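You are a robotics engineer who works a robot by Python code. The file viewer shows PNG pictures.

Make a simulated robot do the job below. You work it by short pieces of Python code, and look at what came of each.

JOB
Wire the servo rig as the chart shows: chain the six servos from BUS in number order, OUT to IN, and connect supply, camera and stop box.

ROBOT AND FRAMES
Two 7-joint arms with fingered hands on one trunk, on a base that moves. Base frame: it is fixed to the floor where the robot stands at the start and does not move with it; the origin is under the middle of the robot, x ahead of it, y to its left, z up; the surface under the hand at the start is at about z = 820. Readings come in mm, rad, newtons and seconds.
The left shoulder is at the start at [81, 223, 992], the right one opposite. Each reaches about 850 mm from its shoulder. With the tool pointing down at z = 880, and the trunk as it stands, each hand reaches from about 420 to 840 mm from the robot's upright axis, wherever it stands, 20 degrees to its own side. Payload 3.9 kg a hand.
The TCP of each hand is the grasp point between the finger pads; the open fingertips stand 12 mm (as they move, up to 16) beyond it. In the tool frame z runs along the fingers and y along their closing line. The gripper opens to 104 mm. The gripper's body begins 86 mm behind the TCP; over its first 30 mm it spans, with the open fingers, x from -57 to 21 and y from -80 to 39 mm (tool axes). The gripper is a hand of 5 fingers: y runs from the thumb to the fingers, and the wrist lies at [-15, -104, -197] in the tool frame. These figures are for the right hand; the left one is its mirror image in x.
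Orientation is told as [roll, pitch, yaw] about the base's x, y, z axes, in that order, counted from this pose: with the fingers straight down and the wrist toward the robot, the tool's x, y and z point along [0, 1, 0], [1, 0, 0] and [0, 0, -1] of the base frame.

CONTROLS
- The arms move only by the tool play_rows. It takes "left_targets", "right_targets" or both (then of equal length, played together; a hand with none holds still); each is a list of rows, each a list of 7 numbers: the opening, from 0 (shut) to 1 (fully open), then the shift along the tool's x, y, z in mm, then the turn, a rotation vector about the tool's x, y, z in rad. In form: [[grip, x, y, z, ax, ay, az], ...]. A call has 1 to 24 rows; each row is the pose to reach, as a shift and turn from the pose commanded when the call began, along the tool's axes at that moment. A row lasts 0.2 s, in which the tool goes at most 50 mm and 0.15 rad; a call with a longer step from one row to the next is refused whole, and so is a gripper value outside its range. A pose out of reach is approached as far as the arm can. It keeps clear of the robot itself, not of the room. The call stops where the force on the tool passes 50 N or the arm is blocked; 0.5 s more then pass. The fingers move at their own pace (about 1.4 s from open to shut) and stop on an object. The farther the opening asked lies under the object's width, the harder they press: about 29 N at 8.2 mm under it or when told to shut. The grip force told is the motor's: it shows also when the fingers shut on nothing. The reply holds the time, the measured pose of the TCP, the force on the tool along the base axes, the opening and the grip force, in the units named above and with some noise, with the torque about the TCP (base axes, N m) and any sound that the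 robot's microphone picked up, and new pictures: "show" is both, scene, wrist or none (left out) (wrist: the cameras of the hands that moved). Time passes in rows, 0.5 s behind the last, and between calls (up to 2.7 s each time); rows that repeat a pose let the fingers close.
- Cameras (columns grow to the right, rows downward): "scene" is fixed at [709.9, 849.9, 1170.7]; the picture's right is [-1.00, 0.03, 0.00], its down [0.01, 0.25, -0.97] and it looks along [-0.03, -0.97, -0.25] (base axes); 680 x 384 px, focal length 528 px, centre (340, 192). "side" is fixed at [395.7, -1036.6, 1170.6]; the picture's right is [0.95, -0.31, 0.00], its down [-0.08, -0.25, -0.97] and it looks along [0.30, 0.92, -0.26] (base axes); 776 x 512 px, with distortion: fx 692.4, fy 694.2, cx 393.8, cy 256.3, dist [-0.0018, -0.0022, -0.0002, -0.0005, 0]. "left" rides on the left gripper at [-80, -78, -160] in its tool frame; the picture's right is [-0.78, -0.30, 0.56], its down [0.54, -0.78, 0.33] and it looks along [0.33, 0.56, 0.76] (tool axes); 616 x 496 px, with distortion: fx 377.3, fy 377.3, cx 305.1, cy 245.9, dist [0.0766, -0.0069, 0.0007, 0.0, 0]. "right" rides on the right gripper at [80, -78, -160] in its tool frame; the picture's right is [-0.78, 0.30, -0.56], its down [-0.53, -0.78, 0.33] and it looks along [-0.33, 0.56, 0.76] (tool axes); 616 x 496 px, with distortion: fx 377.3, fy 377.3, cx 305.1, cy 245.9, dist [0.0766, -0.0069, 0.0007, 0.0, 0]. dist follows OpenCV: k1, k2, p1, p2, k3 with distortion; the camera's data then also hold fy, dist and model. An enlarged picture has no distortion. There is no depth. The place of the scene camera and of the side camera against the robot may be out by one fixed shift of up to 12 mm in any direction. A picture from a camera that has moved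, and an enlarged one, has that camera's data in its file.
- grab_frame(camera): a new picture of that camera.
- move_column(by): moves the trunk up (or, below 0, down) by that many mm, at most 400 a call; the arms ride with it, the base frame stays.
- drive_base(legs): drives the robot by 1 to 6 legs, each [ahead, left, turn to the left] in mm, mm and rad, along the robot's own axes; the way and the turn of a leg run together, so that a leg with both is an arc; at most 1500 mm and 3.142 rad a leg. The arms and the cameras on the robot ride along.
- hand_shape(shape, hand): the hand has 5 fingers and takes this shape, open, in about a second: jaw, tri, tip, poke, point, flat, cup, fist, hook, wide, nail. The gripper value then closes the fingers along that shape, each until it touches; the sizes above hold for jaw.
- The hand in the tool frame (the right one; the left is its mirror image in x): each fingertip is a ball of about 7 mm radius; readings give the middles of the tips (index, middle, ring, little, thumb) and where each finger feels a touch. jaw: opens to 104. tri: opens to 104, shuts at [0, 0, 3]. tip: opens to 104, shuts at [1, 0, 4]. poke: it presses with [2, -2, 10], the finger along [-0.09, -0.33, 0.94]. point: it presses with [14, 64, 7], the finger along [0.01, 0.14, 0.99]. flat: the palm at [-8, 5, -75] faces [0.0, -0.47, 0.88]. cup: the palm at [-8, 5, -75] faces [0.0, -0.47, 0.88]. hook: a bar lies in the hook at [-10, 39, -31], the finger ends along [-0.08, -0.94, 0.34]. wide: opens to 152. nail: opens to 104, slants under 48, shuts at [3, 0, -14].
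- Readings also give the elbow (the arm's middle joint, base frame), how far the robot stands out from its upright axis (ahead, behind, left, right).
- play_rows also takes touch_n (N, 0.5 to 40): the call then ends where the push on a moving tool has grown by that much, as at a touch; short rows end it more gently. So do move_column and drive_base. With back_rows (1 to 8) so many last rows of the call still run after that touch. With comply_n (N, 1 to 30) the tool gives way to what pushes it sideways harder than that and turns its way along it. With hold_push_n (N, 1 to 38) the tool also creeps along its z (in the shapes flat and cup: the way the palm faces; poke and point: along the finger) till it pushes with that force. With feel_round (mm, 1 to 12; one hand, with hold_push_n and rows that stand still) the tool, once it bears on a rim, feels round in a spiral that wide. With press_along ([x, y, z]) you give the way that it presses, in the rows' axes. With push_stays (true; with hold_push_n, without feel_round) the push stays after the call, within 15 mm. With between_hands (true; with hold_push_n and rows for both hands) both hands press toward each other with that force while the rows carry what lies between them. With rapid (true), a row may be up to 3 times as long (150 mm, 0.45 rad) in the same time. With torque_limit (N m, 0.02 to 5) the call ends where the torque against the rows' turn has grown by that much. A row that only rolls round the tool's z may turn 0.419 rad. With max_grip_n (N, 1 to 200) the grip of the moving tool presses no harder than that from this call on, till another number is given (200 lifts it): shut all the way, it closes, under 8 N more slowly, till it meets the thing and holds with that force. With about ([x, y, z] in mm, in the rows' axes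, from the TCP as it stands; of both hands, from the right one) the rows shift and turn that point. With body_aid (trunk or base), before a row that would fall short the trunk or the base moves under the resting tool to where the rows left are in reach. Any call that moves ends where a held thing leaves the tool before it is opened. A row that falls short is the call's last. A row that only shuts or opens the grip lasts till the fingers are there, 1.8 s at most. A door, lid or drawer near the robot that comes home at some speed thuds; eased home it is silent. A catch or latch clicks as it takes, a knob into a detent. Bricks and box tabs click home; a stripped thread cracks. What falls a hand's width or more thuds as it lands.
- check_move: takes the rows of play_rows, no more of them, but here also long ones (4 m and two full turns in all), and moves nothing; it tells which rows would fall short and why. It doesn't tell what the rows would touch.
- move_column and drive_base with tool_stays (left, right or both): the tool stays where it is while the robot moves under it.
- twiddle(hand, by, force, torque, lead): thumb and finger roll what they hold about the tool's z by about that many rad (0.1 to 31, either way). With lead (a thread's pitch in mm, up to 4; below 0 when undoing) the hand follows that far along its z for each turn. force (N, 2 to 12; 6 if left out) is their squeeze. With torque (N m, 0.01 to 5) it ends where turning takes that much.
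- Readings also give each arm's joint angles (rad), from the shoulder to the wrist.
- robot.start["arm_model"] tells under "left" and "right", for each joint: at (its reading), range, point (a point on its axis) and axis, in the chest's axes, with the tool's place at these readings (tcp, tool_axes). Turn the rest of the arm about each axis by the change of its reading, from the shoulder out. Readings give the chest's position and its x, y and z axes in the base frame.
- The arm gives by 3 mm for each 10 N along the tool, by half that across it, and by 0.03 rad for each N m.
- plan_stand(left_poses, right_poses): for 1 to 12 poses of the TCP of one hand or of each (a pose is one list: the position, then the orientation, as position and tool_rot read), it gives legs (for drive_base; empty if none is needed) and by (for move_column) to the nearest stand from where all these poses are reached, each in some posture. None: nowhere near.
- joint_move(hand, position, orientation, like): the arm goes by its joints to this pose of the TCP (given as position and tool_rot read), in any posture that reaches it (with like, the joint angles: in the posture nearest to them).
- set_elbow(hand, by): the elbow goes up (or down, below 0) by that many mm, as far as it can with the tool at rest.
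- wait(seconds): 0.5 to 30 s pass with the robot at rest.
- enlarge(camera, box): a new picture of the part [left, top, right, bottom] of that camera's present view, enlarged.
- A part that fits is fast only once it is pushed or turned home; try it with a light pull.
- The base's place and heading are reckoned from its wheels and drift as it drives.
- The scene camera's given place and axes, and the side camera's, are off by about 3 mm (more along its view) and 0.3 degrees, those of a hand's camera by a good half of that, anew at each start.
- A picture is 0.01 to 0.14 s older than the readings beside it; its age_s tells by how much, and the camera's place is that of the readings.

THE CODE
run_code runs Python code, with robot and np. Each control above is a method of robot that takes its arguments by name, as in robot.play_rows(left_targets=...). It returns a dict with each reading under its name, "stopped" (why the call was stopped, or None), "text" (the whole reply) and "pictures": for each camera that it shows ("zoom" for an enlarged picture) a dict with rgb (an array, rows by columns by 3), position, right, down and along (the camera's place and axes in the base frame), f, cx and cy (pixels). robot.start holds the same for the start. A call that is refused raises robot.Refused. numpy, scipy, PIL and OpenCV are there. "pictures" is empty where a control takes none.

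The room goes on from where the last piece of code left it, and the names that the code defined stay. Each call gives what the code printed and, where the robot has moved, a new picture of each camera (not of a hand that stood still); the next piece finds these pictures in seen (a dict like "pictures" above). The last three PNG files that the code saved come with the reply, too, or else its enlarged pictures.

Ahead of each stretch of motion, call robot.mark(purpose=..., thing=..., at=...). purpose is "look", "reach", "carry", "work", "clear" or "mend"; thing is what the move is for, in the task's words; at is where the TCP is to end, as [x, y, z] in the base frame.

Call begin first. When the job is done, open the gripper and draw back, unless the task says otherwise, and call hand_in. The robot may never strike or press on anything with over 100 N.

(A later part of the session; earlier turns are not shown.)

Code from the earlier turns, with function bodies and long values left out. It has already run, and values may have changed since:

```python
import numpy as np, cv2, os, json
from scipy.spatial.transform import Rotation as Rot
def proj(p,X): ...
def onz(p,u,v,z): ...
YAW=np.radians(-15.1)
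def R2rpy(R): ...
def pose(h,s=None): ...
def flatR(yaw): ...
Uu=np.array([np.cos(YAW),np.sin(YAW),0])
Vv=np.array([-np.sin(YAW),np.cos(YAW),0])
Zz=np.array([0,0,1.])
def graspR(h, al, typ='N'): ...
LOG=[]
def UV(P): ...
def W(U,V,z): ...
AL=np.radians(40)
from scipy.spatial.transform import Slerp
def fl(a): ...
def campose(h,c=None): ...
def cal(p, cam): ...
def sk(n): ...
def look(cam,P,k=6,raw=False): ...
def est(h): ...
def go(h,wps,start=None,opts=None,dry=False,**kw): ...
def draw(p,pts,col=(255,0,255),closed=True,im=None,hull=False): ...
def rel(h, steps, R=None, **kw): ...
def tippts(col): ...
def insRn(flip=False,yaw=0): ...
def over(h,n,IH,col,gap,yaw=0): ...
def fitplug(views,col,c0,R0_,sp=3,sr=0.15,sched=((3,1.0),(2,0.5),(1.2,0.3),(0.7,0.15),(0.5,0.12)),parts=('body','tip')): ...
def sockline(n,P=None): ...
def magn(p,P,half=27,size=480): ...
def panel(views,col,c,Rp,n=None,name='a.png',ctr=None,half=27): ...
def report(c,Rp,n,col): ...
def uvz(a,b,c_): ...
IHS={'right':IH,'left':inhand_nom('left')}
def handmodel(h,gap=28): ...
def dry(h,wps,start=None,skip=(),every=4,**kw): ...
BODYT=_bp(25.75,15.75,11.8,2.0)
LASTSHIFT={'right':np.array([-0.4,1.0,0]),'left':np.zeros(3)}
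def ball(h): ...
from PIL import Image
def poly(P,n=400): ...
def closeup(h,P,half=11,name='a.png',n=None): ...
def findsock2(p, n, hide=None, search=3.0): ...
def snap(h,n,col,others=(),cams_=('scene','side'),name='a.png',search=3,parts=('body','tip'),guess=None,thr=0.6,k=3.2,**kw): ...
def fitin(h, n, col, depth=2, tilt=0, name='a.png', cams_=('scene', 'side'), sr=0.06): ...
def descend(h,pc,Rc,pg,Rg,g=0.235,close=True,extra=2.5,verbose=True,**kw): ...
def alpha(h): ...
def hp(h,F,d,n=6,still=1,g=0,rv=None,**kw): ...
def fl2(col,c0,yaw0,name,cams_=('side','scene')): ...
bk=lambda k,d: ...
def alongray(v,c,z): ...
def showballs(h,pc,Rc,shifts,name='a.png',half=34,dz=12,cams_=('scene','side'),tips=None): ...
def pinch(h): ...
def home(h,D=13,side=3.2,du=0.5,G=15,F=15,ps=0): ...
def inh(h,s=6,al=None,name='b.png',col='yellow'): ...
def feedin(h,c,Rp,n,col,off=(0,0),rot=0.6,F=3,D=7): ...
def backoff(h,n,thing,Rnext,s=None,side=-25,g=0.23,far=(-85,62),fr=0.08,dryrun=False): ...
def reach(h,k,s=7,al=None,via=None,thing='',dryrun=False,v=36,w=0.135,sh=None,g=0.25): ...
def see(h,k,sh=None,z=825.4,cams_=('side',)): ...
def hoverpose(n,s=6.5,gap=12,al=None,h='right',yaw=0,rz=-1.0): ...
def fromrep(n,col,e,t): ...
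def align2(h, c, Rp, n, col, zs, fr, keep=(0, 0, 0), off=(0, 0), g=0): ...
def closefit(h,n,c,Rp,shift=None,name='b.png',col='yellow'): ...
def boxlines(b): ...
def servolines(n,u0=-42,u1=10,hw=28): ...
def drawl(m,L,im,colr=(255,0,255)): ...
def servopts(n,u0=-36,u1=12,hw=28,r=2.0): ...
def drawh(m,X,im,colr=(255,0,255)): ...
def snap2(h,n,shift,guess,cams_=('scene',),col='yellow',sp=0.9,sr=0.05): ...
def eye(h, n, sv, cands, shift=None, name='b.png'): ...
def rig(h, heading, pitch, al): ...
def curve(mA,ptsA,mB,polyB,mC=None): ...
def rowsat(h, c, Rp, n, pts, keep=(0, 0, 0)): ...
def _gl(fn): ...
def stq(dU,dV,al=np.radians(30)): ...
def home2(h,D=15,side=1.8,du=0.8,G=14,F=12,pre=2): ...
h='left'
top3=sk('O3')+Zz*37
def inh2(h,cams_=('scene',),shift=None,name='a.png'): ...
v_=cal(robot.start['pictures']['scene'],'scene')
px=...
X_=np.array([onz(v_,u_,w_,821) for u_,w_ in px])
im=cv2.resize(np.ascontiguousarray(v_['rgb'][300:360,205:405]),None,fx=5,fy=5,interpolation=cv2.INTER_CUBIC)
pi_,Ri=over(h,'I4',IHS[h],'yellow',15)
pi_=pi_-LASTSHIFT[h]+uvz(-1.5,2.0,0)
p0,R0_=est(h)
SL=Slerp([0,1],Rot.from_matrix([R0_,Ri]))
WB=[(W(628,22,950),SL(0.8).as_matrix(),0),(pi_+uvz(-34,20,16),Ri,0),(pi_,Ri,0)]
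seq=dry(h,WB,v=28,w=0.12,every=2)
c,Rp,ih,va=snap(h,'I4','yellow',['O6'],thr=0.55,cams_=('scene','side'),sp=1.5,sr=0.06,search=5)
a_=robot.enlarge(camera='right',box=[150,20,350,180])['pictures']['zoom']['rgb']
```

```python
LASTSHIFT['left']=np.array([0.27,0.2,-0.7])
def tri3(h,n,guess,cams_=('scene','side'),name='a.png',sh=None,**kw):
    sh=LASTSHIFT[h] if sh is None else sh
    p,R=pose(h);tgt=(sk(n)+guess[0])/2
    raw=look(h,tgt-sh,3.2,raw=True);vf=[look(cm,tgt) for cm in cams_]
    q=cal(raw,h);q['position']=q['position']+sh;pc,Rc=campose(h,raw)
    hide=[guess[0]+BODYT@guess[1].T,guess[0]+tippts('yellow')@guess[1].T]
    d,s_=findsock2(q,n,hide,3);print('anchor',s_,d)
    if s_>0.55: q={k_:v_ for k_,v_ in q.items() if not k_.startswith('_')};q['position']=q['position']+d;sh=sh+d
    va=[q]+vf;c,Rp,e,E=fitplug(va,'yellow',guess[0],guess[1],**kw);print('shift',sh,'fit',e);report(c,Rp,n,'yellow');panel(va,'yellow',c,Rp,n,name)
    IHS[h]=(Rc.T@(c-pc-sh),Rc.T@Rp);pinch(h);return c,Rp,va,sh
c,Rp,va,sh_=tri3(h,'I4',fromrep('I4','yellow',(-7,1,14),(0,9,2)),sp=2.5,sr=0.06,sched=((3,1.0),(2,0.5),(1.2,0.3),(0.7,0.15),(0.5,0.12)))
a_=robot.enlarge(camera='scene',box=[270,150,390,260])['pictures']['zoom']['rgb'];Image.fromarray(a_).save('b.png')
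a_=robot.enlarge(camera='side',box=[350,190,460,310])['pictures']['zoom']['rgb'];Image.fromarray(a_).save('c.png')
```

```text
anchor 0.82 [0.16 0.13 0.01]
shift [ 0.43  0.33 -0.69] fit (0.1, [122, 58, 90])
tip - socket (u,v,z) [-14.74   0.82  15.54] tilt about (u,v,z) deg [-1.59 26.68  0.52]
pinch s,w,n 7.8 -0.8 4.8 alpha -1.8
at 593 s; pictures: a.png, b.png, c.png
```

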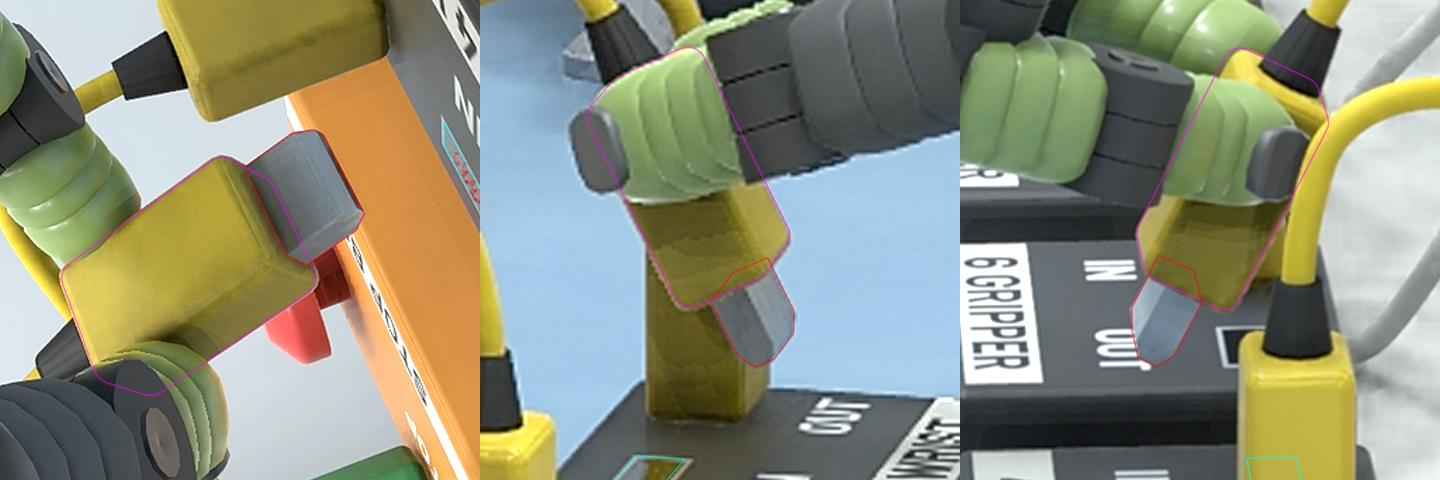

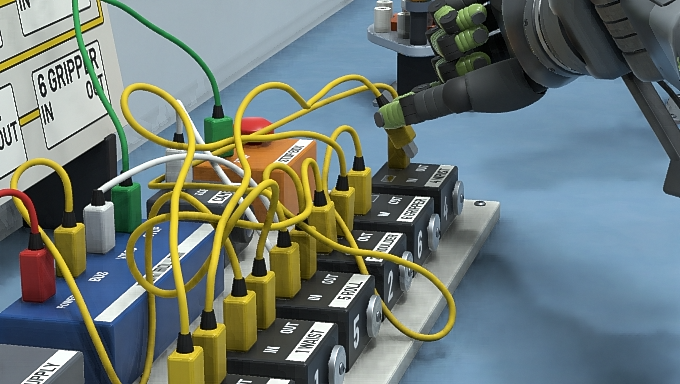

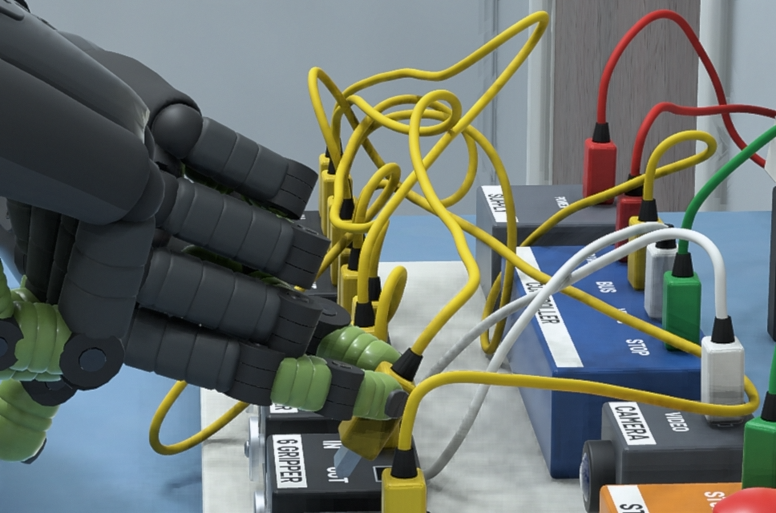

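```python
prev={'left':0,'right':0}
for i_,l_ in enumerate(LOG):
    for hh in('left','right'):
        gf=l_.get(hh+'_grip_force')
        if gf is None: continue
        if abs(gf-prev[hh])>1.8: print(i_,hh,round(l_['t'],1),'gf',prev[hh],'->',gf,'w',l_[hh+'_gripper_width'],'z',l_[hh+'_position'][2],'F',l_[hh+'_force'],(l_.get('stopped') or '')[:22],l_.get('heard',''))
        prev[hh]=gf
q_=look('side',c,6);m=magn(q_,c,26);im=m['rgb'].copy()
for X in (c+tippts('yellow')@Rp.T,c+BODYT@Rp.T):
    uv=proj(m,X).reshape(-1,2);cv2.polylines(im,[cv2.convexHull(uv.astype(np.int32))],True,(255,0,0),1)
Image.fromarray(im).save('a.png')
```

```text
8 right 25.9 gf 0.1 -> 12.6 w 13.3 z 833.0 F [0.2, 0.3, 0.7]  
11 right 33.8 gf 12.4 -> 27.3 w 11.0 z 889.7 F [1.2, 0.0, -0.9] stopped in row 8 (righ 
15 right 41.4 gf 29.1 -> 0.0 w 30.3 z 911.9 F [-0.2, 0.0, 0.3]  
18 right 50.2 gf 0.0 -> 13.3 w 12.4 z 831.8 F [-0.3, 0.3, 0.7]  
21 right 61.6 gf 13.3 -> 20.3 w 10.9 z 895.4 F [-0.7, 0.9, 2.6] stopped in row 9 (righ 
22 right 64.0 gf 20.3 -> 26.0 w 10.9 z 890.8 F [0.6, -0.4, 0.2] stopped in row 10 (rig 
23 right 66.8 gf 26.0 -> 29.4 w 10.1 z 885.0 F [-1.4, -0.6, 3.9] stopped in row 11 (rig snap
24 right 68.8 gf 29.4 -> 0.0 w 28.6 z 906.5 F [-1.1, 0.0, -0.5]  
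27 left 77.8 gf 0.0 -> 7.8 w 31.9 z 857.1 F [-0.2, -0.3, 0.7]  
28 left 81.8 gf 7.8 -> 12.8 w 10.0 z 832.0 F [0.9, -0.2, 1.8]  
31 left 91.7 gf 13.5 -> 29.2 w 8.9 z 893.8 F [-2.1, 0.8, 4.4] stopped in row 16 (lef 
33 left 96.6 gf 29.3 -> 0.1 w 30.6 z 914.8 F [0.9, -0.3, -0.8]  
35 left 105.0 gf 0.0 -> 29.5 w 7.7 z 833.3 F [0.7, -0.3, 0.2]  
38 left 116.1 gf 29.3 -> 0.1 w 31.3 z 919.1 F [0.0, 0.2, -0.1]  
40 left 125.4 gf 0.0 -> 13.0 w 11.8 z 830.8 F [0.4, -0.3, 0.0]  
43 left 137.0 gf 13.1 -> 29.2 w 9.4 z 886.2 F [-3.8, -0.7, 3.7] stopped in row 19 (lef snap
44 left 138.4 gf 29.2 -> 0.2 w 31.6 z 936.1 F [0.3, -0.3, 0.5]  
46 right 147.8 gf 0.0 -> 13.2 w 8.2 z 831.7 F [-0.2, 0.1, 1.1]  
49 right 157.8 gf 13.4 -> 29.2 w 4.2 z 889.9 F [1.6, 0.6, 2.8] stopped in row 17 (rig 
52 right 168.7 gf 28.9 -> 0.2 w 27.6 z 956.5 F [0.2, 0.5, -0.4]  
53 left 173.8 gf 0.2 -> 12.9 w 14.2 z 833.4 F [-0.5, 0.1, 0.3]  
56 left 183.0 gf 13.5 -> 29.1 w 11.7 z 890.6 F [-0.8, -0.6, 4.2] stopped in row 17 (lef snap
57 left 184.7 gf 29.1 -> 0.1 w 23.4 z 923.5 F [0.1, -0.1, 0.0]  
59 left 192.6 gf 0.0 -> 13.1 w 13.3 z 831.3 F [-0.2, -0.2, 0.1]  
62 left 201.0 gf 13.0 -> 28.3 w 11.0 z 883.6 F [0.6, 0.4, 5.3] stopped in row 15 (lef snap
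63 left 204.9 gf 28.3 -> 0.1 w 29.9 z 927.3 F [0.6, -0.2, 0.6]  
65 right 212.3 gf 0.1 -> 12.9 w 13.0 z 832.2 F [-0.3, -0.1, 0.4]  
69 right 225.3 gf 13.4 -> 28.8 w 6.2 z 882.4 F [0.5, 1.4, 8.6]  
71 right 231.6 gf 28.9 -> 0.0 w 29.7 z 932.2 F [0.1, -0.1, 0.1]  
74 left 239.2 gf 0.1 -> 8.3 w 0.0 z 855.3 F [0.1, 0.2, -0.2]  
77 left 251.3 gf 7.8 -> 0.0 w 29.0 z 886.4 F [-0.9, 0.4, 0.1]  
79 left 258.5 gf 0.0 -> 12.9 w 11.6 z 832.7 F [0.5, -0.2, -0.2]  
82 left 304.7 gf 13.3 -> 18.8 w 11.6 z 900.7 F [-1.0, -0.8, 1.4] stopped in row 7 (left 
83 left 305.9 gf 18.8 -> 13.1 w 8.8 z 902.1 F [-0.5, -0.1, 0.6]  
85 left 309.0 gf 12.8 -> 19.2 w 8.4 z 898.8 F [-0.1, -0.1, 1.7] stopped in row 9 (left 
86 left 310.7 gf 19.2 -> 28.9 w 7.0 z 898.1 F [-1.2, -1.8, 0.8] stopped in row 6 (left 
89 left 315.7 gf 28.8 -> 3.4 w 3.2 z 893.9 F [-0.5, -0.2, 3.3]  
90 left 318.3 gf 3.4 -> 19.9 w 1.9 z 887.9 F [-0.4, -3.4, 3.4] stopped in row 11 (lef 
91 left 319.8 gf 19.9 -> 3.4 w 2.0 z 892.9 F [-0.8, -0.3, 1.5]  
92 left 322.8 gf 3.4 -> 10.5 w 0.8 z 887.5 F [-0.9, -0.5, 8.4]  
94 left 327.3 gf 11.7 -> 0.0 w 25.5 z 935.1 F [0.3, 1.3, -0.8]  
96 right 335.6 gf 0.1 -> 5.1 w 10.7 z 831.6 F [-0.4, 0.4, 0.9]  
99 right 343.6 gf 5.3 -> 8.4 w 7.3 z 897.0 F [-0.3, 0.1, 2.1] stopped in row 9 (righ 
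100 right 345.1 gf 8.4 -> 12.1 w 6.4 z 896.8 F [0.0, 1.6, 2.6]  
102 right 349.6 gf 11.8 -> 0.0 w 27.6 z 958.8 F [0.9, 0.1, 0.3]  
106 right 362.6 gf 0.0 -> 15.7 w 9.9 z 833.8 F [-0.7, -0.9, 3.0]  
107 right 364.2 gf 15.7 -> 3.6 w 10.4 z 835.1 F [-0.1, -0.4, 0.6]  
109 right 367.0 gf 3.6 -> 12.2 w 8.5 z 833.9 F [-0.3, 0.0, -0.5]  
113 right 377.8 gf 11.7 -> 14.7 w 7.0 z 885.6 F [-0.7, 2.6, 7.1]  snap
115 right 380.9 gf 14.9 -> 0.1 w 28.8 z 946.6 F [0.8, -0.1, -0.5]  
117 right 388.4 gf 0.0 -> 11.7 w 7.1 z 832.6 F [0.6, 0.1, 2.8]  
121 right 400.7 gf 11.5 -> 14.8 w 4.9 z 886.0 F [-0.2, 2.4, 12.6]  snap
122 right 403.0 gf 14.8 -> 0.0 w 23.7 z 957.6 F [-0.3, 0.0, -0.5]  
124 right 410.5 gf 0.1 -> 12.3 w 11.8 z 834.2 F [-0.1, 0.9, 0.0]  
126 right 429.1 gf 11.4 -> 16.3 w 9.2 z 902.0 F [-0.3, -0.5, 0.2]  
127 right 429.9 gf 16.3 -> 8.4 w 8.1 z 901.7 F [0.0, -0.7, -0.6]  
134 right 441.2 gf 7.9 -> 13.2 w 7.8 z 884.0 F [-1.3, 3.7, 10.6]  snap
135 right 443.5 gf 13.2 -> 0.1 w 23.8 z 952.2 F [-0.5, -0.2, -0.4]  
137 right 451.4 gf 0.0 -> 5.5 w 12.3 z 833.1 F [0.2, -0.8, 0.5]  
140 right 459.6 gf 5.3 -> 10.3 w 10.1 z 895.7 F [0.3, -0.4, 1.5] stopped in row 8 (righ 
141 right 462.6 gf 10.3 -> 12.3 w 10.5 z 885.8 F [-1.2, 2.8, 10.9]  snap
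142 right 464.8 gf 12.3 -> 0.0 w 29.1 z 958.9 F [-0.4, -0.1, -0.2]  
144 right 473.6 gf 0.0 -> 11.5 w 10.8 z 833.5 F [-1.1, 0.5, -0.8]  
146 right 480.1 gf 10.7 -> 0.1 w 24.4 z 834.3 F [0.4, 0.2, -0.2]  
148 right 487.8 gf 0.0 -> 5.3 w 8.9 z 831.4 F [0.4, 0.3, 2.2]  
151 right 497.9 gf 4.8 -> 8.9 w 7.6 z 894.6 F [-0.8, 0.1, 2.5] stopped in row 8 (righ 
152 right 500.7 gf 8.9 -> 12.6 w 9.4 z 883.5 F [-0.1, 2.2, 8.1]  
153 right 502.2 gf 12.6 -> 0.2 w 22.7 z 888.8 F [-4.5, -1.7, -0.8]  
154 right 503.9 gf 0.2 -> 15.2 w 14.5 z 889.3 F [-0.2, 0.2, 0.2]  
156 right 508.5 gf 15.3 -> 0.0 w 27.3 z 943.0 F [-0.4, 0.4, 0.0]  
158 right 515.8 gf 0.1 -> 11.9 w 13.0 z 832.3 F [-0.4, 0.3, 0.7]  
166 right 536.9 gf 13.2 -> 0.1 w 25.9 z 919.8 F [-0.1, -0.4, -0.6]  
169 right 544.5 gf 0.1 -> 5.9 w 15.3 z 832.5 F [1.0, -0.7, -0.7]  
172 right 551.9 gf 5.2 -> 7.2 w 12.6 z 894.9 F [-0.5, -0.4, 1.6] stopped in row 8 (righ 
173 right 554.7 gf 7.2 -> 13.4 w 14.4 z 885.7 F [-0.7, 0.6, 10.6]  snap
174 right 560.9 gf 13.4 -> 0.0 w 46.4 z 961.4 F [0.2, 0.5, -0.5]  
176 left 568.5 gf 0.0 -> 5.9 w 14.8 z 833.4 F [0.0, -1.1, 0.4]
at 596 s; pictures: a.png
```

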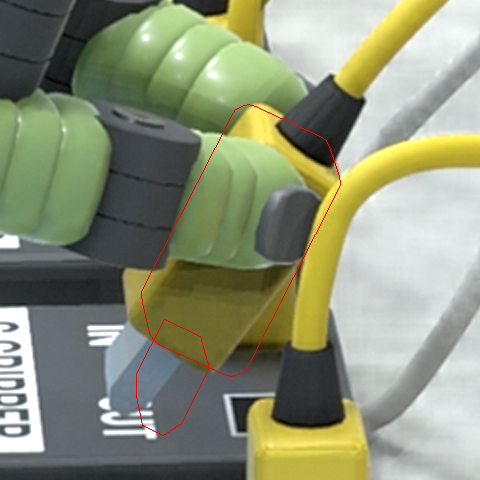

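```python
X_=servopts('4');print(np.round(np.array([UV(x_) for x_ in X_]).min(0),1),np.round(np.array([UV(x_) for x_ in X_]).max(0),1))
SM=handmodel('left',14);print(np.round(SM[SM[:,2]>-70],1))
def bd(Q,lo,hi): return np.linalg.norm(np.maximum(0,np.maximum(np.array(lo)-Q,Q-np.array(hi))),axis=1)
def clr(pin,R):
    p=pin-R@ball('left');X=p+SM[:,:3]@R.T;Q=np.stack([X@Uu,X@Vv,X[:,2]],1);o={}
    for nm,n_ in(('O4','O4'),('I6','I6')):
        u,v,z=UV(sk(n_));o[nm]=min((bd(Q,[u-6,v-8,z],[u+6,v+8,z+26])-SM[:,3]).min(),(bd(Q,[u,v,z],[u,v,z+37])-4.2-SM[:,3]).min());o[nm+'c']=(bd(Q,[u,v,z],[u,v,z+52])-2-SM[:,3]).min()
    o['s4']=(bd(Q,[677,-100.5,830],[729,-52.5,864])-SM[:,3]).min();o['tab']=(Q[:,2]-SM[:,3]).min()-818
    return {k_:round(float(v_),1) for k_,v_ in o.items()}
for al_ in(25,32):
  for ps in(0,10,20):
    for tv in(-53,-57):
        R_=rig('left',180-ps,90,np.radians(al_));d_=flatR(YAW-np.radians(ps))[:,0]
        print(al_,ps,tv,clr(W(729,tv,878)+d_*29,R_),clr(W(729,tv,888)-d_*5,R_)['O4'])
```

```text
[ 683.1 -104.5  830. ] [731.2 -48.5 864. ]
[[ -1.  -14.    5.    8.5]
 [ -0.8 -16.8  -0.2   8.6]
 [ -0.5 -19.5  -5.5   8.8]
 [ -0.2 -22.2 -10.8   8.9]
 [ -0.  -25.  -16.    9. ]
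 [ -0.  -25.  -16.    9. ]
 [ -0.  -29.6 -24.    9.8]
 [ -0.  -34.2 -32.   10.5]
 [ -0.  -38.8 -40.   11.2]
 [ -0.  -43.4 -48.   12. ]
 [ -0.  -43.4 -48.   13. ]
 [ -0.  -40.8 -57.2  13.8]
 [ -0.  -38.2 -66.5  14.5]
 [ -1.   13.5   6.    7.5]
 [ -1.2  15.4   2.2   7.6]
 [ -1.5  17.2  -1.5   7.8]
 [ -1.8  19.1  -5.2   7.9]
 [ -2.   21.   -9.    8. ]
 [ -2.   21.   -9.    8. ]
 [ -2.5  23.4 -15.2   8.2]
 [ -3.   25.9 -21.5   8.5]
 [ -3.5  28.4 -27.8   8.8]
 [ -4.   30.8 -34.    9. ]
 [ -4.   30.8 -34.    9. ]
 [ -5.   30.6 -45.5   9.2]
 [ -6.   30.4 -57.    9.5]
 [ -7.   30.2 -68.5   9.8]
 [ 11.   32.  -28.    9. ]
 [ 11.   32.  -41.    9. ]
 [ 11.   32.  -54.    9. ]
 [ 11.   32.  -67.    9. ]
 [ 11.   32.  -28.    8. ]
 [ 10.   20.  -27.5   8. ]
 [  9.    8.  -27.    8. ]
 [  9.    8.  -27.    8. ]
 [  8.    0.  -37.5   7.5]
 [  7.   -8.  -48.    7. ]
 [ 28.   24.  -32.    9. ]
 [ 28.   24.  -44.    9. ]
 [ 28.   24.  -56.    9. ]
 [ 28.   24.  -68.    9. ]
 [ 28.   24.  -32.    8. ]
 [ 27.   12.  -31.5   8. ]
 [ 26.    0.  -31.    8. ]
 [ 26.    0.  -31.    8. ]
 [ 25.   -4.  -41.5   7.5]
 [ 24.   -8.  -52.    7. ]
 [ 44.   14.  -42.    9. ]
 [ 44.   14.  -51.5   9. ]
 [ 44.   14.  -61.    9. ]
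 [ 44.   14.  -42.    8. ]
 [ 43.    2.  -41.5   8. ]
 [ 42.  -10.  -41.    8. ]
 [ 42.  -10.  -41.    8. ]
 [ 41.   -9.  -51.5   7.5]
 [ 40.   -8.  -62.    7. ]]
25 0 -53 {'O4': -7.1, 'O4c': -4.3, 'I6': 7.0, 'I6c': 10.8, 's4': 15.1, 'tab': 35.4} 2.4
25 0 -57 {'O4': -9.2, 'O4c': -8.0, 'I6': 10.3, 'I6c': 14.6, 's4': 15.1, 'tab': 35.4} -1.0
25 10 -53 {'O4': -6.5, 'O4c': -1.8, 'I6': 4.2, 'I6c': 6.4, 's4': 13.7, 'tab': 35.4} 6.8
25 10 -57 {'O4': -8.8, 'O4c': -5.2, 'I6': 7.8, 'I6c': 10.4, 's4': 13.7, 'tab': 35.4} 2.9
25 20 -53 {'O4': -5.4, 'O4c': -3.5, 'I6': 2.3, 'I6c': 4.0, 's4': 12.5, 'tab': 35.4} 10.6
25 20 -57 {'O4': -8.8, 'O4c': -7.1, 'I6': 6.2, 'I6c': 8.0, 's4': 12.5, 'tab': 35.4} 6.6
32 0 -53 {'O4': -4.7, 'O4c': -2.5, 'I6': 8.4, 'I6c': 9.8, 's4': 17.7, 'tab': 51.7} 2.9
32 0 -57 {'O4': -8.1, 'O4c': -5.9, 'I6': 12.2, 'I6c': 13.7, 's4': 17.7, 'tab': 51.7} -0.4
32 10 -53 {'O4': -4.4, 'O4c': -3.3, 'I6': 5.6, 'I6c': 7.0, 's4': 16.1, 'tab': 51.7} 6.8
32 10 -57 {'O4': -7.7, 'O4c': -7.3, 'I6': 9.5, 'I6c': 11.0, 's4': 16.1, 'tab': 51.7} 3.0
32 20 -53 {'O4': -4.0, 'O4c': -2.9, 'I6': 5.8, 'I6c': 5.3, 's4': 14.2, 'tab': 51.7} 10.5
32 20 -57 {'O4': -7.7, 'O4c': -5.3, 'I6': 9.4, 'I6c': 9.2, 's4': 14.2, 'tab': 51.7} 6.5
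at 596 s; pictures: none, as the robot has not moved
```

```python
def clr(pin,R):
    p=pin-R@ball('left');X=p+SM[:,:3]@R.T;Q=np.stack([X@Uu,X@Vv,X[:,2]],1);o={}
    for nm,n_ in(('O4','O4'),('I6','I6')):
        u,v,z=UV(sk(n_));o[nm]=min((bd(Q,[u-6,v-8,z],[u+6,v+8,z+26])-SM[:,3]).min(),(bd(Q,[u,v,z],[u,v,z+37])-4.2-SM[:,3]).min());o[nm+'c']=(bd(Q,[u,v,z],[u,v,z+52])-2-SM[:,3]).min()
    o['s4']=(bd(Q,[683,-104.5,830],[731.2,27.5,864])-SM[:,3]).min();o['tab']=(Q[:,2]-SM[:,3]).min()-818
    return {k_:round(float(v_),1) for k_,v_ in o.items()}
for ps in(0,6,12):
  for ro in(0,8):
    for tv in(-49.5,-52):
        R_=Rot.from_rotvec(-Uu*np.radians(ro)).as_matrix()@rig('left',180-ps,90,np.radians(26));d_=flatR(YAW-np.radians(ps))[:,0];dv=Vv*24*np.sin(np.radians(ro))
        print(ps,ro,tv,clr(W(731.2,tv,884)+dv+d_*22,R_),clr(W(731.2,tv,886)+dv+d_*12,R_)['O4'],clr(W(731.2,tv,888)+dv-d_*5,R_)['O4'])
```

```text
0 0 -49.5 {'O4': -1.6, 'O4c': -0.7, 'I6': 8.5, 'I6c': 9.7, 's4': 18.8, 'tab': 44.8} 1.3 5.4
0 0 -52 {'O4': -4.0, 'O4c': -3.0, 'I6': 10.6, 'I6c': 11.8, 's4': 18.8, 'tab': 44.8} -0.3 3.1
0 8 -49.5 {'O4': 4.0, 'O4c': 6.1, 'I6': 2.6, 'I6c': 4.8, 's4': 16.8, 'tab': 32.8} 7.3 10.4
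0 8 -52 {'O4': 1.6, 'O4c': 3.7, 'I6': 3.7, 'I6c': 6.6, 's4': 16.8, 'tab': 32.8} 5.0 8.1
6 0 -49.5 {'O4': 0.5, 'O4c': 0.9, 'I6': 4.3, 'I6c': 5.2, 's4': 18.0, 'tab': 44.8} 2.8 7.7
6 0 -52 {'O4': -1.2, 'O4c': -1.2, 'I6': 6.4, 'I6c': 7.5, 's4': 18.0, 'tab': 44.8} 0.8 5.3
6 8 -49.5 {'O4': 6.4, 'O4c': 7.5, 'I6': -2.3, 'I6c': -0.1, 's4': 17.4, 'tab': 30.1} 8.7 12.5
6 8 -52 {'O4': 4.0, 'O4c': 5.2, 'I6': -0.3, 'I6c': 1.9, 's4': 17.4, 'tab': 30.1} 6.6 10.1
12 0 -49.5 {'O4': 1.1, 'O4c': 0.6, 'I6': 1.0, 'I6c': 1.6, 's4': 17.3, 'tab': 44.8} 4.4 10.2
12 0 -52 {'O4': -0.8, 'O4c': -1.9, 'I6': 3.2, 'I6c': 4.1, 's4': 17.3, 'tab': 44.8} 2.3 7.9
12 8 -49.5 {'O4': 7.3, 'O4c': 7.6, 'I6': -6.5, 'I6c': -4.3, 's4': 18.2, 'tab': 27.4} 10.0 14.8
12 8 -52 {'O4': 5.0, 'O4c': 5.1, 'I6': -4.1, 'I6c': -1.9, 's4': 18.2, 'tab': 27.4} 7.7 12.5
at 596 s; pictures: none, as the robot has not moved
```

```python
h='left'
def turned(ih,deg):
    # in-hand pose after the plug has turned in the pinch (top away from the hand for deg>0)
    Rt=Rot.from_rotvec(campose(h)[1].T@Vv*np.radians(deg)).as_matrix();b=ball(h);return b+Rt@(ih[0]-b),Rt@ih[1]
IHc=IHS[h];sh_=np.array([0.43,0.33,-0.69]);LASTSHIFT[h]=sh_.copy()
ihg=turned(IHc,11);pc,Rc=campose(h);cg,Rg_=pc+sh_+Rc@ihg[0],Rc@ihg[1]
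vh=look(h,cg-sh_,4);vs_=look('side',cg,6);vh['position']=vh['position']+sh_
c,Rp,e,E=fitplug([vh,vs_],'yellow',cg,Rg_,sp=1.5,sr=0.1,sched=((3,1.0),(2,0.5),(1.2,0.3),(0.7,0.15)));tip,rv=report(c,Rp,'I4','yellow');panel([vh,vs_],'yellow',c,Rp,None,'a.png')
th=np.degrees(rv@Vv);IHS[h]=(Rc.T@(c-pc-sh_),Rc.T@Rp);pinch(h);pin=pc+sh_+Rc@ball(h);print('theta',th,e,'pinch',UV(pin),'tip-pinch',UV(tip)-UV(pin))
if 25<th<48 and e[1][1]>50:
    rvv=-Uu*np.radians(5)+Vv*np.radians(1.2);arm=Rc@ball(h)
    pts=[(724,-56,907,0.25),(734,-51,905,0.6),(744,-49,902,0.9),(751.5,-48.6,897,1),(753,-48.6,890,1),(753,-48.6,884.5,1),(747,-48.6,885.3,1),(740,-48.6,886.7,1),(733,-48.6,887.8,1),(728.5,-48.6,888,1),(726.5,-48.6,888,1)]
    robot.mark(purpose='mend',thing='yellow plug for servo 4 IN: set it upright in the pinch against the servo edge',at=fl(W(726.5,-48.6,888)-sh_-arm))
    r=rel(h,[(0,W(u_,v_,z_)-pin-(Rot.from_rotvec(rvv*f_).apply(arm)-arm),rvv*f_) for u_,v_,z_,f_ in pts],R=Rc,touch_n=3.5)
    P_=W(731,-52,880);vs=[look('side',P_,6),look('scene',P_,6),look(h,P_,3.5)];vs[2]['position']=vs[2]['position']+sh_
    Image.fromarray(np.hstack([magn(q_,P_,30)['rgb'] for q_ in vs])).save('b.png')
```

```text
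tip - socket (u,v,z) [-21.39   0.61  18.49] tilt about (u,v,z) deg [-1.36 40.61  1.49]
pinch s,w,n 7.8 -1.1 4.8 alpha -15.7
theta 40.60770273624609 (0.11, [118, 78]) pinch [713.5 -59.  908.2] tip-pinch [-15.7  -1.9 -25.8]
t 604.5 pos [685.0, -236.3, 891.7] rot [1.131, -0.083, -1.892] F [0.0, 0.8, 0.9] T [0.0, 0.0, -0.02] w 13.7 gf 5.8
  q [1.497, -0.141, -1.573, 1.333, 0.36, -0.508, -0.168] elbow [508.7, 226.6, 992.6] tips [-0.9, 12.9, 2.9] [0.0, -12.4, 2.8]
  > left_touch: [[-1.1, 9.3, 3.0], -, -, -, [0.1, -6.8, 3.6]]
  > left joints allow a turn about the tool's z of: [0.349, -0.698]
at 605 s; pictures: scene, left, side, a.png, b.png
```

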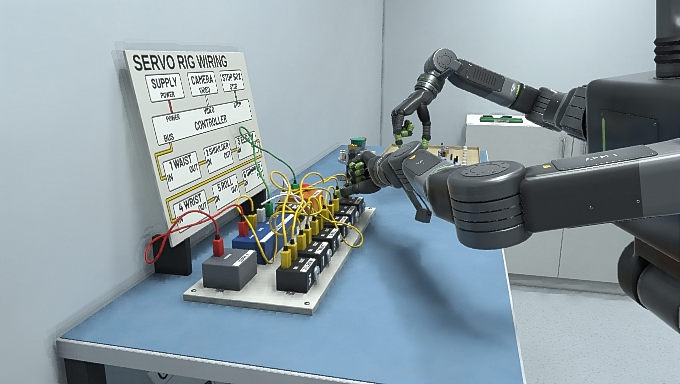

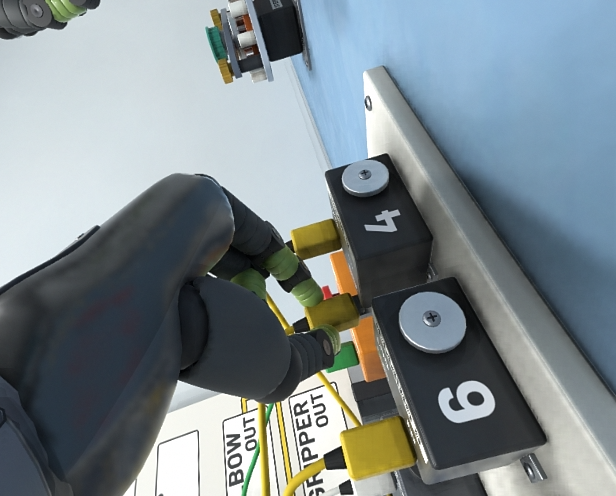

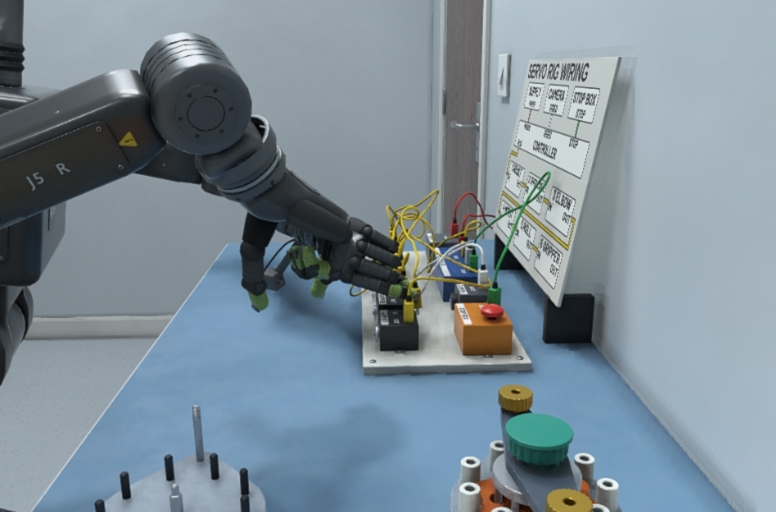

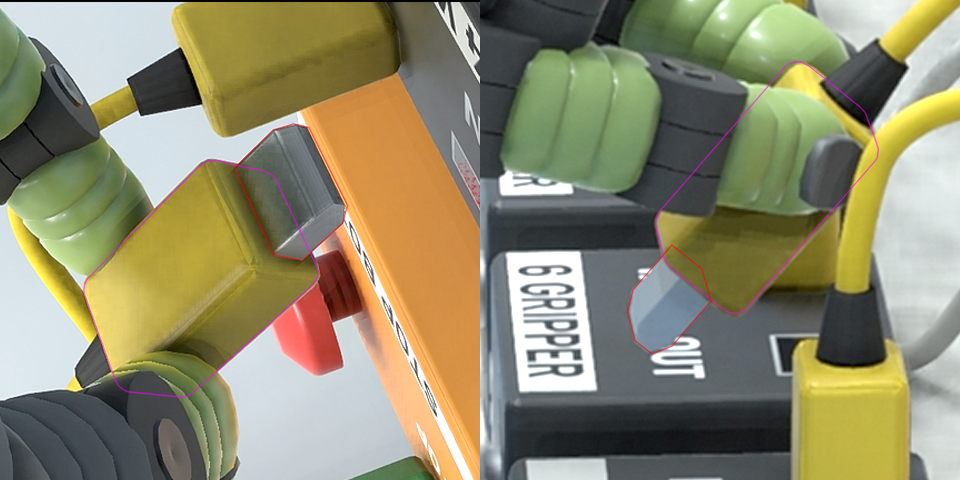

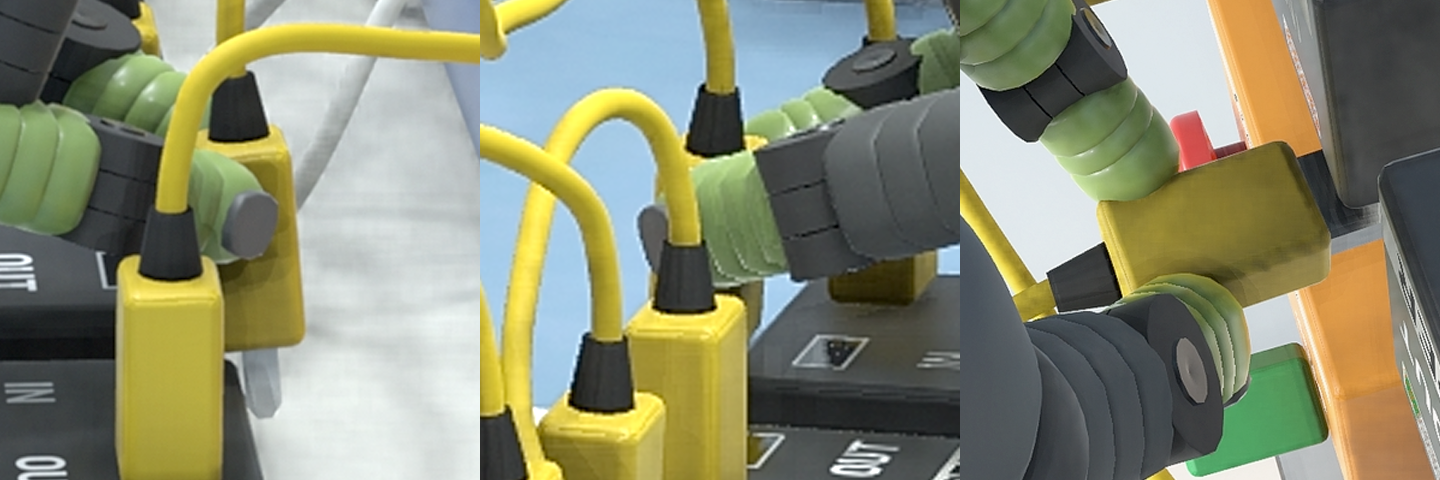

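```python
ihg=turned(IHS[h],-45);pc,Rc=campose(h);cg,Rg_=pc+sh_+Rc@ihg[0],Rc@ihg[1]
raw=look(h,cg-sh_,3.5,raw=True);pc,Rc=campose(h,raw);vh=cal(raw,h);vs_=look('side',cg,6);vh['position']=vh['position']+sh_
report(cg,Rg_,'I4','yellow')
best_=None
for du_,dv_ in((0,0),(1.5,0),(0,1.5),(1.5,1.5),(-1,-1)):
    c,Rp,e,E=fitplug([vh,vs_],'yellow',cg+uvz(du_,dv_,0),Rg_,sp=2,sr=0.1,sched=((3,1.0),(2,0.5),(1.2,0.3),(0.7,0.15),(0.5,0.12)));print(e,end=' ');report(c,Rp,'I4','yellow')
    if best_ is None or sum(e[1])-500*e[0]>best_[0]: best_=(sum(e[1])-500*e[0],c,Rp)
_,c,Rp=best_;panel([vh,vs_],'yellow',c,Rp,None,'a.png')
IHS[h]=(Rc.T@(c-pc-sh_),Rc.T@Rp);pinch(h);print(UV(pc+sh_+Rc@ball(h)),UV(c+Rp[:,0]*22))
m=magn(vh,W(720,-55,866),34);Image.fromarray(drawh(m,servopts('6'),drawh(m,servopts('4'),m['rgb'].copy()))).save('b.png')
```

```text
tip - socket (u,v,z) [12.86  7.71 -7.46] tilt about (u,v,z) deg [-5.4  -3.59 -2.53]
(0.09, [108, 88]) tip - socket (u,v,z) [14.72  7.61 -7.23] tilt about (u,v,z) deg [-4.49 -4.75 -1.35]
(0.1, [108, 88]) tip - socket (u,v,z) [14.73  7.6  -7.22] tilt about (u,v,z) deg [-4.72 -4.76 -1.35]
(0.09, [108, 88]) tip - socket (u,v,z) [14.74  7.65 -7.21] tilt about (u,v,z) deg [-4.47 -4.77 -1.43]
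(0.09, [108, 88]) tip - socket (u,v,z) [14.74  7.6  -7.22] tilt about (u,v,z) deg [-4.57 -4.76 -1.49]
(0.11, [108, 88]) tip - socket (u,v,z) [14.74  7.63 -7.22] tilt about (u,v,z) deg [-4.49 -4.79 -1.45]
pinch s,w,n 7.8 -1.7 6.1 alpha 30.2
[725.4 -49.7 885.7] [733.9 -53.9 856.7]
at 605 s; pictures: a.png, b.png
```

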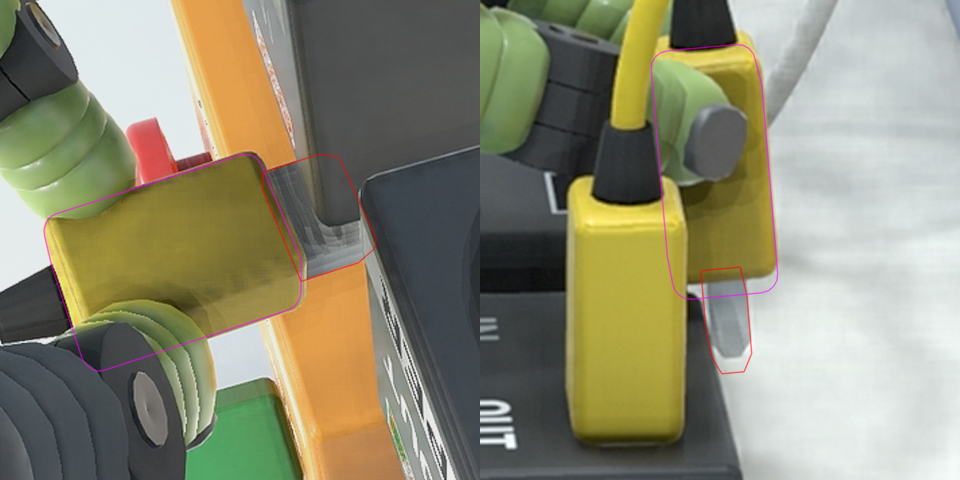

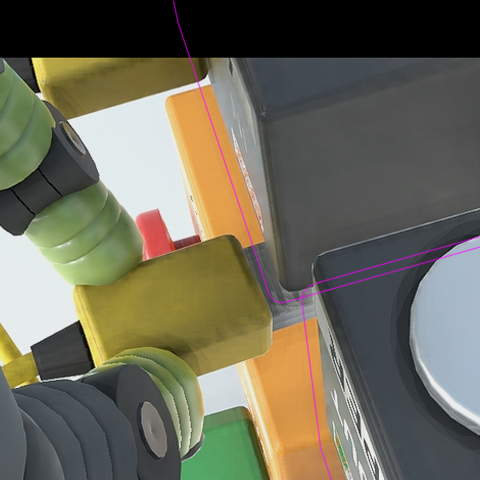

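```python
raw=look(h,W(720,-58,872),2.6,raw=True);pc,Rc=campose(h,raw);vh0=cal(raw,h)
from scipy.ndimage import map_coordinates,gaussian_filter
def servoanchor(v0,names,sh0,rng_=3.5):
    gray=gaussian_filter(v0['rgb'].astype(float).mean(2),1.0);H_,W_=gray.shape
    o=v0['position'];ray_=sk('I4')-o;ray_/=np.linalg.norm(ray_);e1=np.cross(ray_,Zz);e1/=np.linalg.norm(e1);e2=np.cross(e1,ray_);res_=[]
    for a_ in np.arange(-rng_,rng_+.01,0.25):
        for b_ in np.arange(-rng_,rng_+.01,0.25):
            q_=dict(v0);q_['position']=o+sh0+a_*e1+b_*e2;sc=0
            for X in names:
                hull=cv2.convexHull(proj(q_,X).reshape(-1,2).astype(np.float32))[:,0];P1=np.roll(hull,-1,0);L=np.linalg.norm(P1-hull,axis=1)
                for p_,p1,l_ in zip(hull,P1,L):
                    if l_<12: continue
                    t=np.linspace(0.05,0.95,int(l_/6))[:,None];pts=p_+(p1-p_)*t;n_=np.array([p1[1]-p_[1],p_[0]-p1[0]])/l_
                    ok=(pts[:,0]>4)&(pts[:,0]<W_-4)&(pts[:,1]>4)&(pts[:,1]<H_-4);pts=pts[ok]
                    if len(pts): sc+=np.minimum(np.abs(map_coordinates(gray,(pts+1.2*n_-0.5).T[::-1],order=1)-map_coordinates(gray,(pts-1.2*n_-0.5).T[::-1],order=1)),40).sum()
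            res_.append((sc,a_,b_))
    sc,a_,b_=max(res_);return sh0+a_*e1+b_*e2
shn=servoanchor(vh0,[servopts('4'),sk('O4')+Zz*13+BODYT@insRn().T],sh_);print(shn,UV(shn))
vh=dict(vh0);vh['position']=vh0['position']+shn
c,Rp,e,E=fitplug([vh,vs_],'yellow',c+shn-sh_,Rp,sp=2,sr=0.1,sched=((3,1.0),(2,0.5),(1.2,0.3),(0.7,0.15),(0.5,0.12)));print(e);report(c,Rp,'I4','yellow');panel([vh,vs_],'yellow',c,Rp,None,'a.png')
m=magn(vh,W(720,-58,870),34);Image.fromarray(drawh(m,sk('O4')+Zz*13+BODYT@insRn().T,drawh(m,servopts('6'),drawh(m,servopts('4'),m['rgb'].copy())))).save('b.png')
IHS[h]=(Rc.T@(c-pc-shn),Rc.T@Rp);pinch(h);print(UV(pc+shn+Rc@ball(h)),UV(c+Rp[:,0]*22))
```

```text
[1.76 1.48 1.31] [1.3 1.9 1.3]
(0.08, [110, 107])
tip - socket (u,v,z) [14.62  9.54 -5.94] tilt about (u,v,z) deg [-4.57 -4.76 -0.14]
pinch s,w,n 8.4 -1.3 4.8 alpha 30.2
[726.4 -48.2 887.7] [733.8 -52.  858. ]
at 605 s; pictures: a.png, b.png
```

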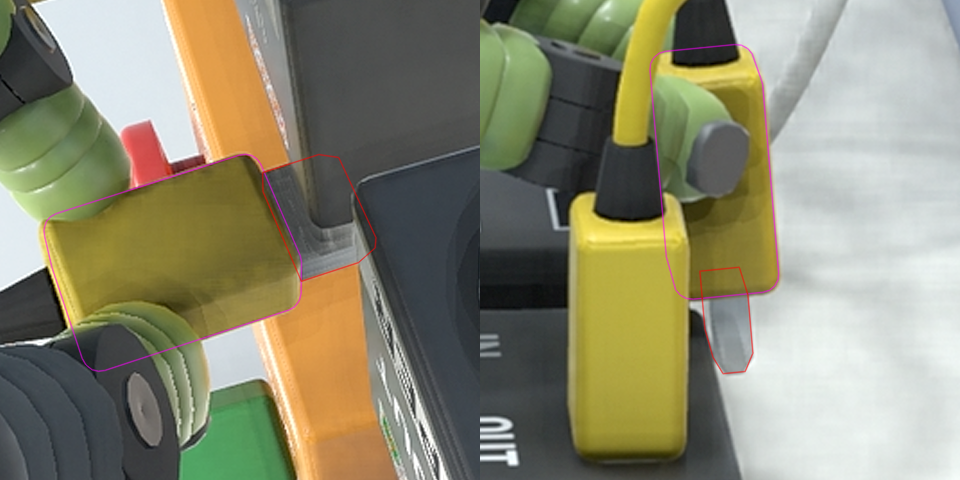

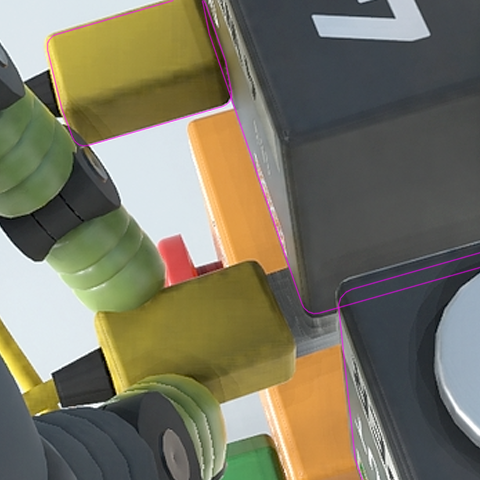

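```python
LASTSHIFT[h]=(shn+sh_)/2
robot.mark(purpose='work',thing='push the yellow plug into servo 4 IN',at=fl(est(h)[0]+uvz(-14,-8,-3)))
pts=[(14.9,8.5,-2,0.25),(14.6,6.5,2.3,0.55),(9,3,3.3,0.85),(3.5,0.4,2.7,1),(2.1,0,1.2,1),(2.1,0,-0.4,1),(2.2,0,-1.8,1),(2.2,0,-3.1,1),(2.2,0.1,-4.4,1),(2.2,0.3,-5.7,1),(2.2,0.5,-7,1)]
p0=est(h)[0];r=rel(h,rowsat(h,c,Rp,'I4',pts,keep=(0,-4.76,0)),touch_n=3)
print(UV(est(h)[0])-UV(p0))
P_=sk('I4')+Zz*10;vs=[look('side',P_,6),look('scene',P_,6),look(h,P_,4)];vs[2]['position']=vs[2]['position']+LASTSHIFT[h]
ms=[magn(q_,P_,24) for q_ in vs];Image.fromarray(np.hstack([draw(m,sockline('I4'),(0,255,255),im=m['rgb'].copy()) for m in ms])).save('b.png')
```

```text
STOPPED: stopped in row 8 (left hand): the force on the tool changed by as much as was asked; the commanded pose now lies on the row's line, as far along as the tool got
t 606.9 pos [668.8, -245.2, 896.7] rot [1.118, -0.003, -1.892] F [-0.1, 0.0, -0.3] T [0.0, 0.01, -0.02] w 11.3 gf 9.9
  q [1.569, -0.185, -1.611, 1.347, 0.445, -0.593, -0.195] elbow [508.0, 212.4, 1014.4] tips [-1.5, 12.0, 3.7] [-1.3, -10.5, 2.0]
  > left_touch: [[-1.7, 9.1, 3.0], -, -, -, [0.2, -7.1, 2.3]]
  > left joints allow a turn about the tool's z of: [0.698, -0.698]
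  > stopped in row 8 (left hand): the force on the tool changed by as much as was asked; the commanded pose now lies on the row's line, as far along as the tool got
[-13.1 -12.7   6.1]
at 607 s; pictures: scene, left, side, b.png
```

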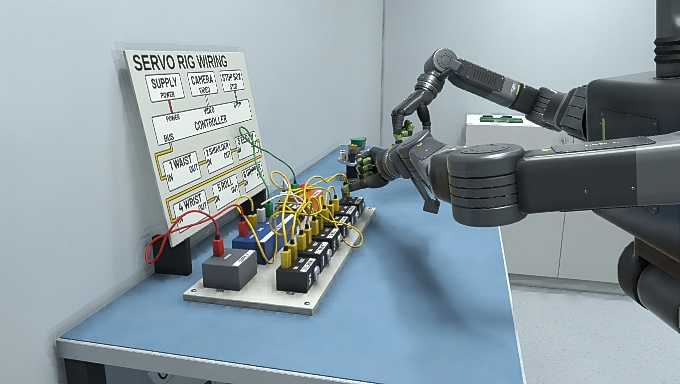

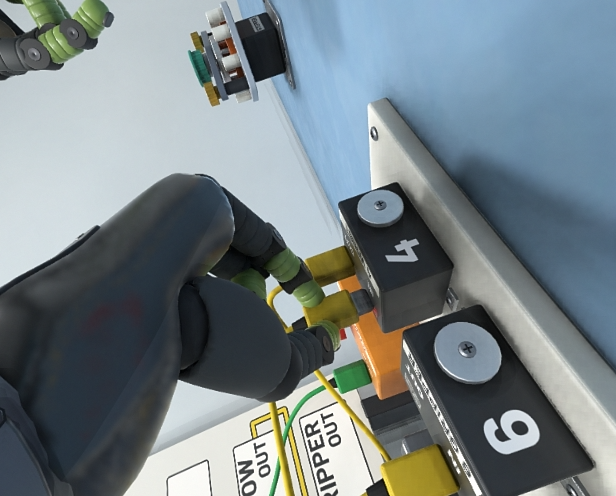

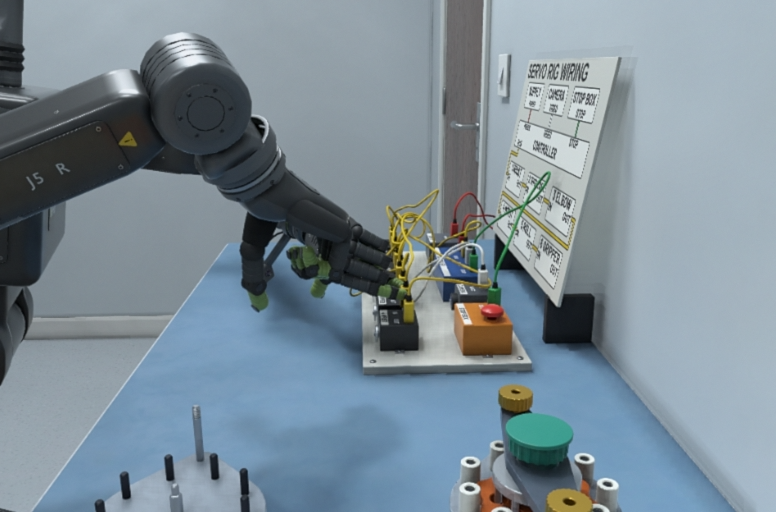

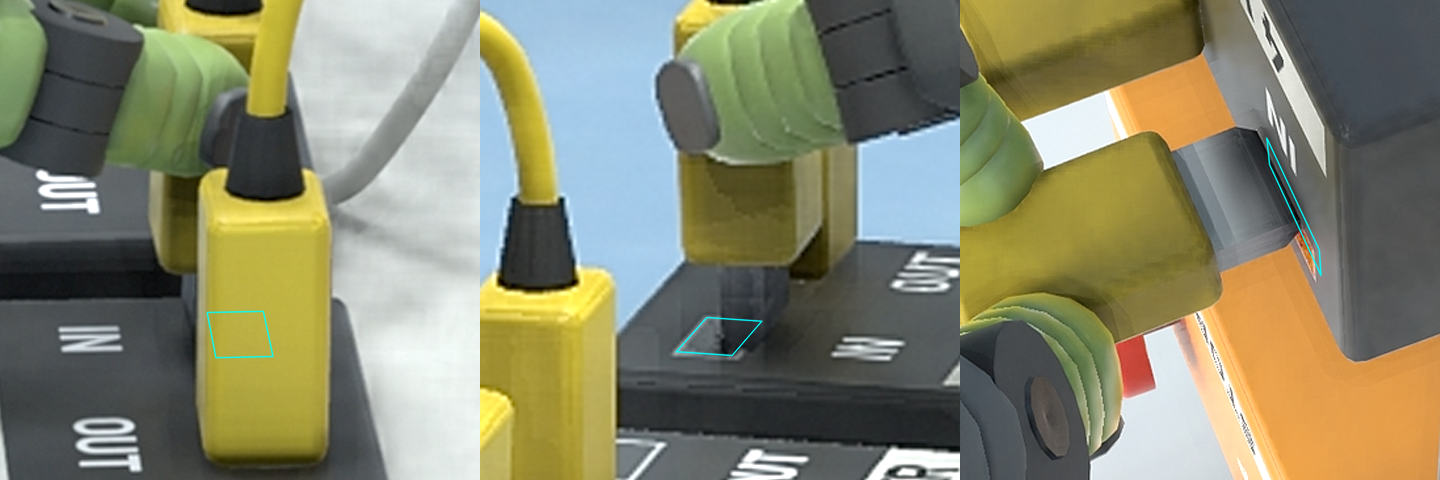

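```python
vh0=dict(vs[2]);vh0['position']=vh0['position']-LASTSHIFT[h];vh0={k_:v_ for k_,v_ in vh0.items() if not k_.startswith('_')}
def meas(guess,name='a.png'):
    global c,Rp,shn
    P_=sk('I4')+Zz*12;raw=look(h,P_,2.8,raw=True);vsc=look('scene',P_,6);vsd=look('side',P_,6);pc,Rc=campose(h,raw);v0=cal(raw,h)
    shn=servoanchor(v0,[servopts('4')],LASTSHIFT[h],rng_=2.5);vh=dict(v0);vh['position']=v0['position']+shn
    c,Rp,e,E=fitplug([vh,vsc],'yellow',guess[0],guess[1],sp=1.2,sr=0.06,sched=((2,0.5),(1.2,0.3),(0.7,0.15),(0.5,0.12)));print('shift',shn,e);report(c,Rp,'I4','yellow');panel([vh,vsc,vsd],'yellow',c,Rp,'I4',name)
    IHS[h]=(Rc.T@(c-pc-shn),Rc.T@Rp);pinch(h)
meas(fromrep('I4','yellow',(-2.8,-1,0),(0,2,0)))
```

```text
shift [0.85 0.45 1.05] (0.06, [121, 57])
tip - socket (u,v,z) [-3.23 -2.33  1.53] tilt about (u,v,z) deg [-1.29  0.96 -0.13]
pinch s,w,n 7.2 -1.4 3.5 alpha 25.1
at 607 s; pictures: a.png
```

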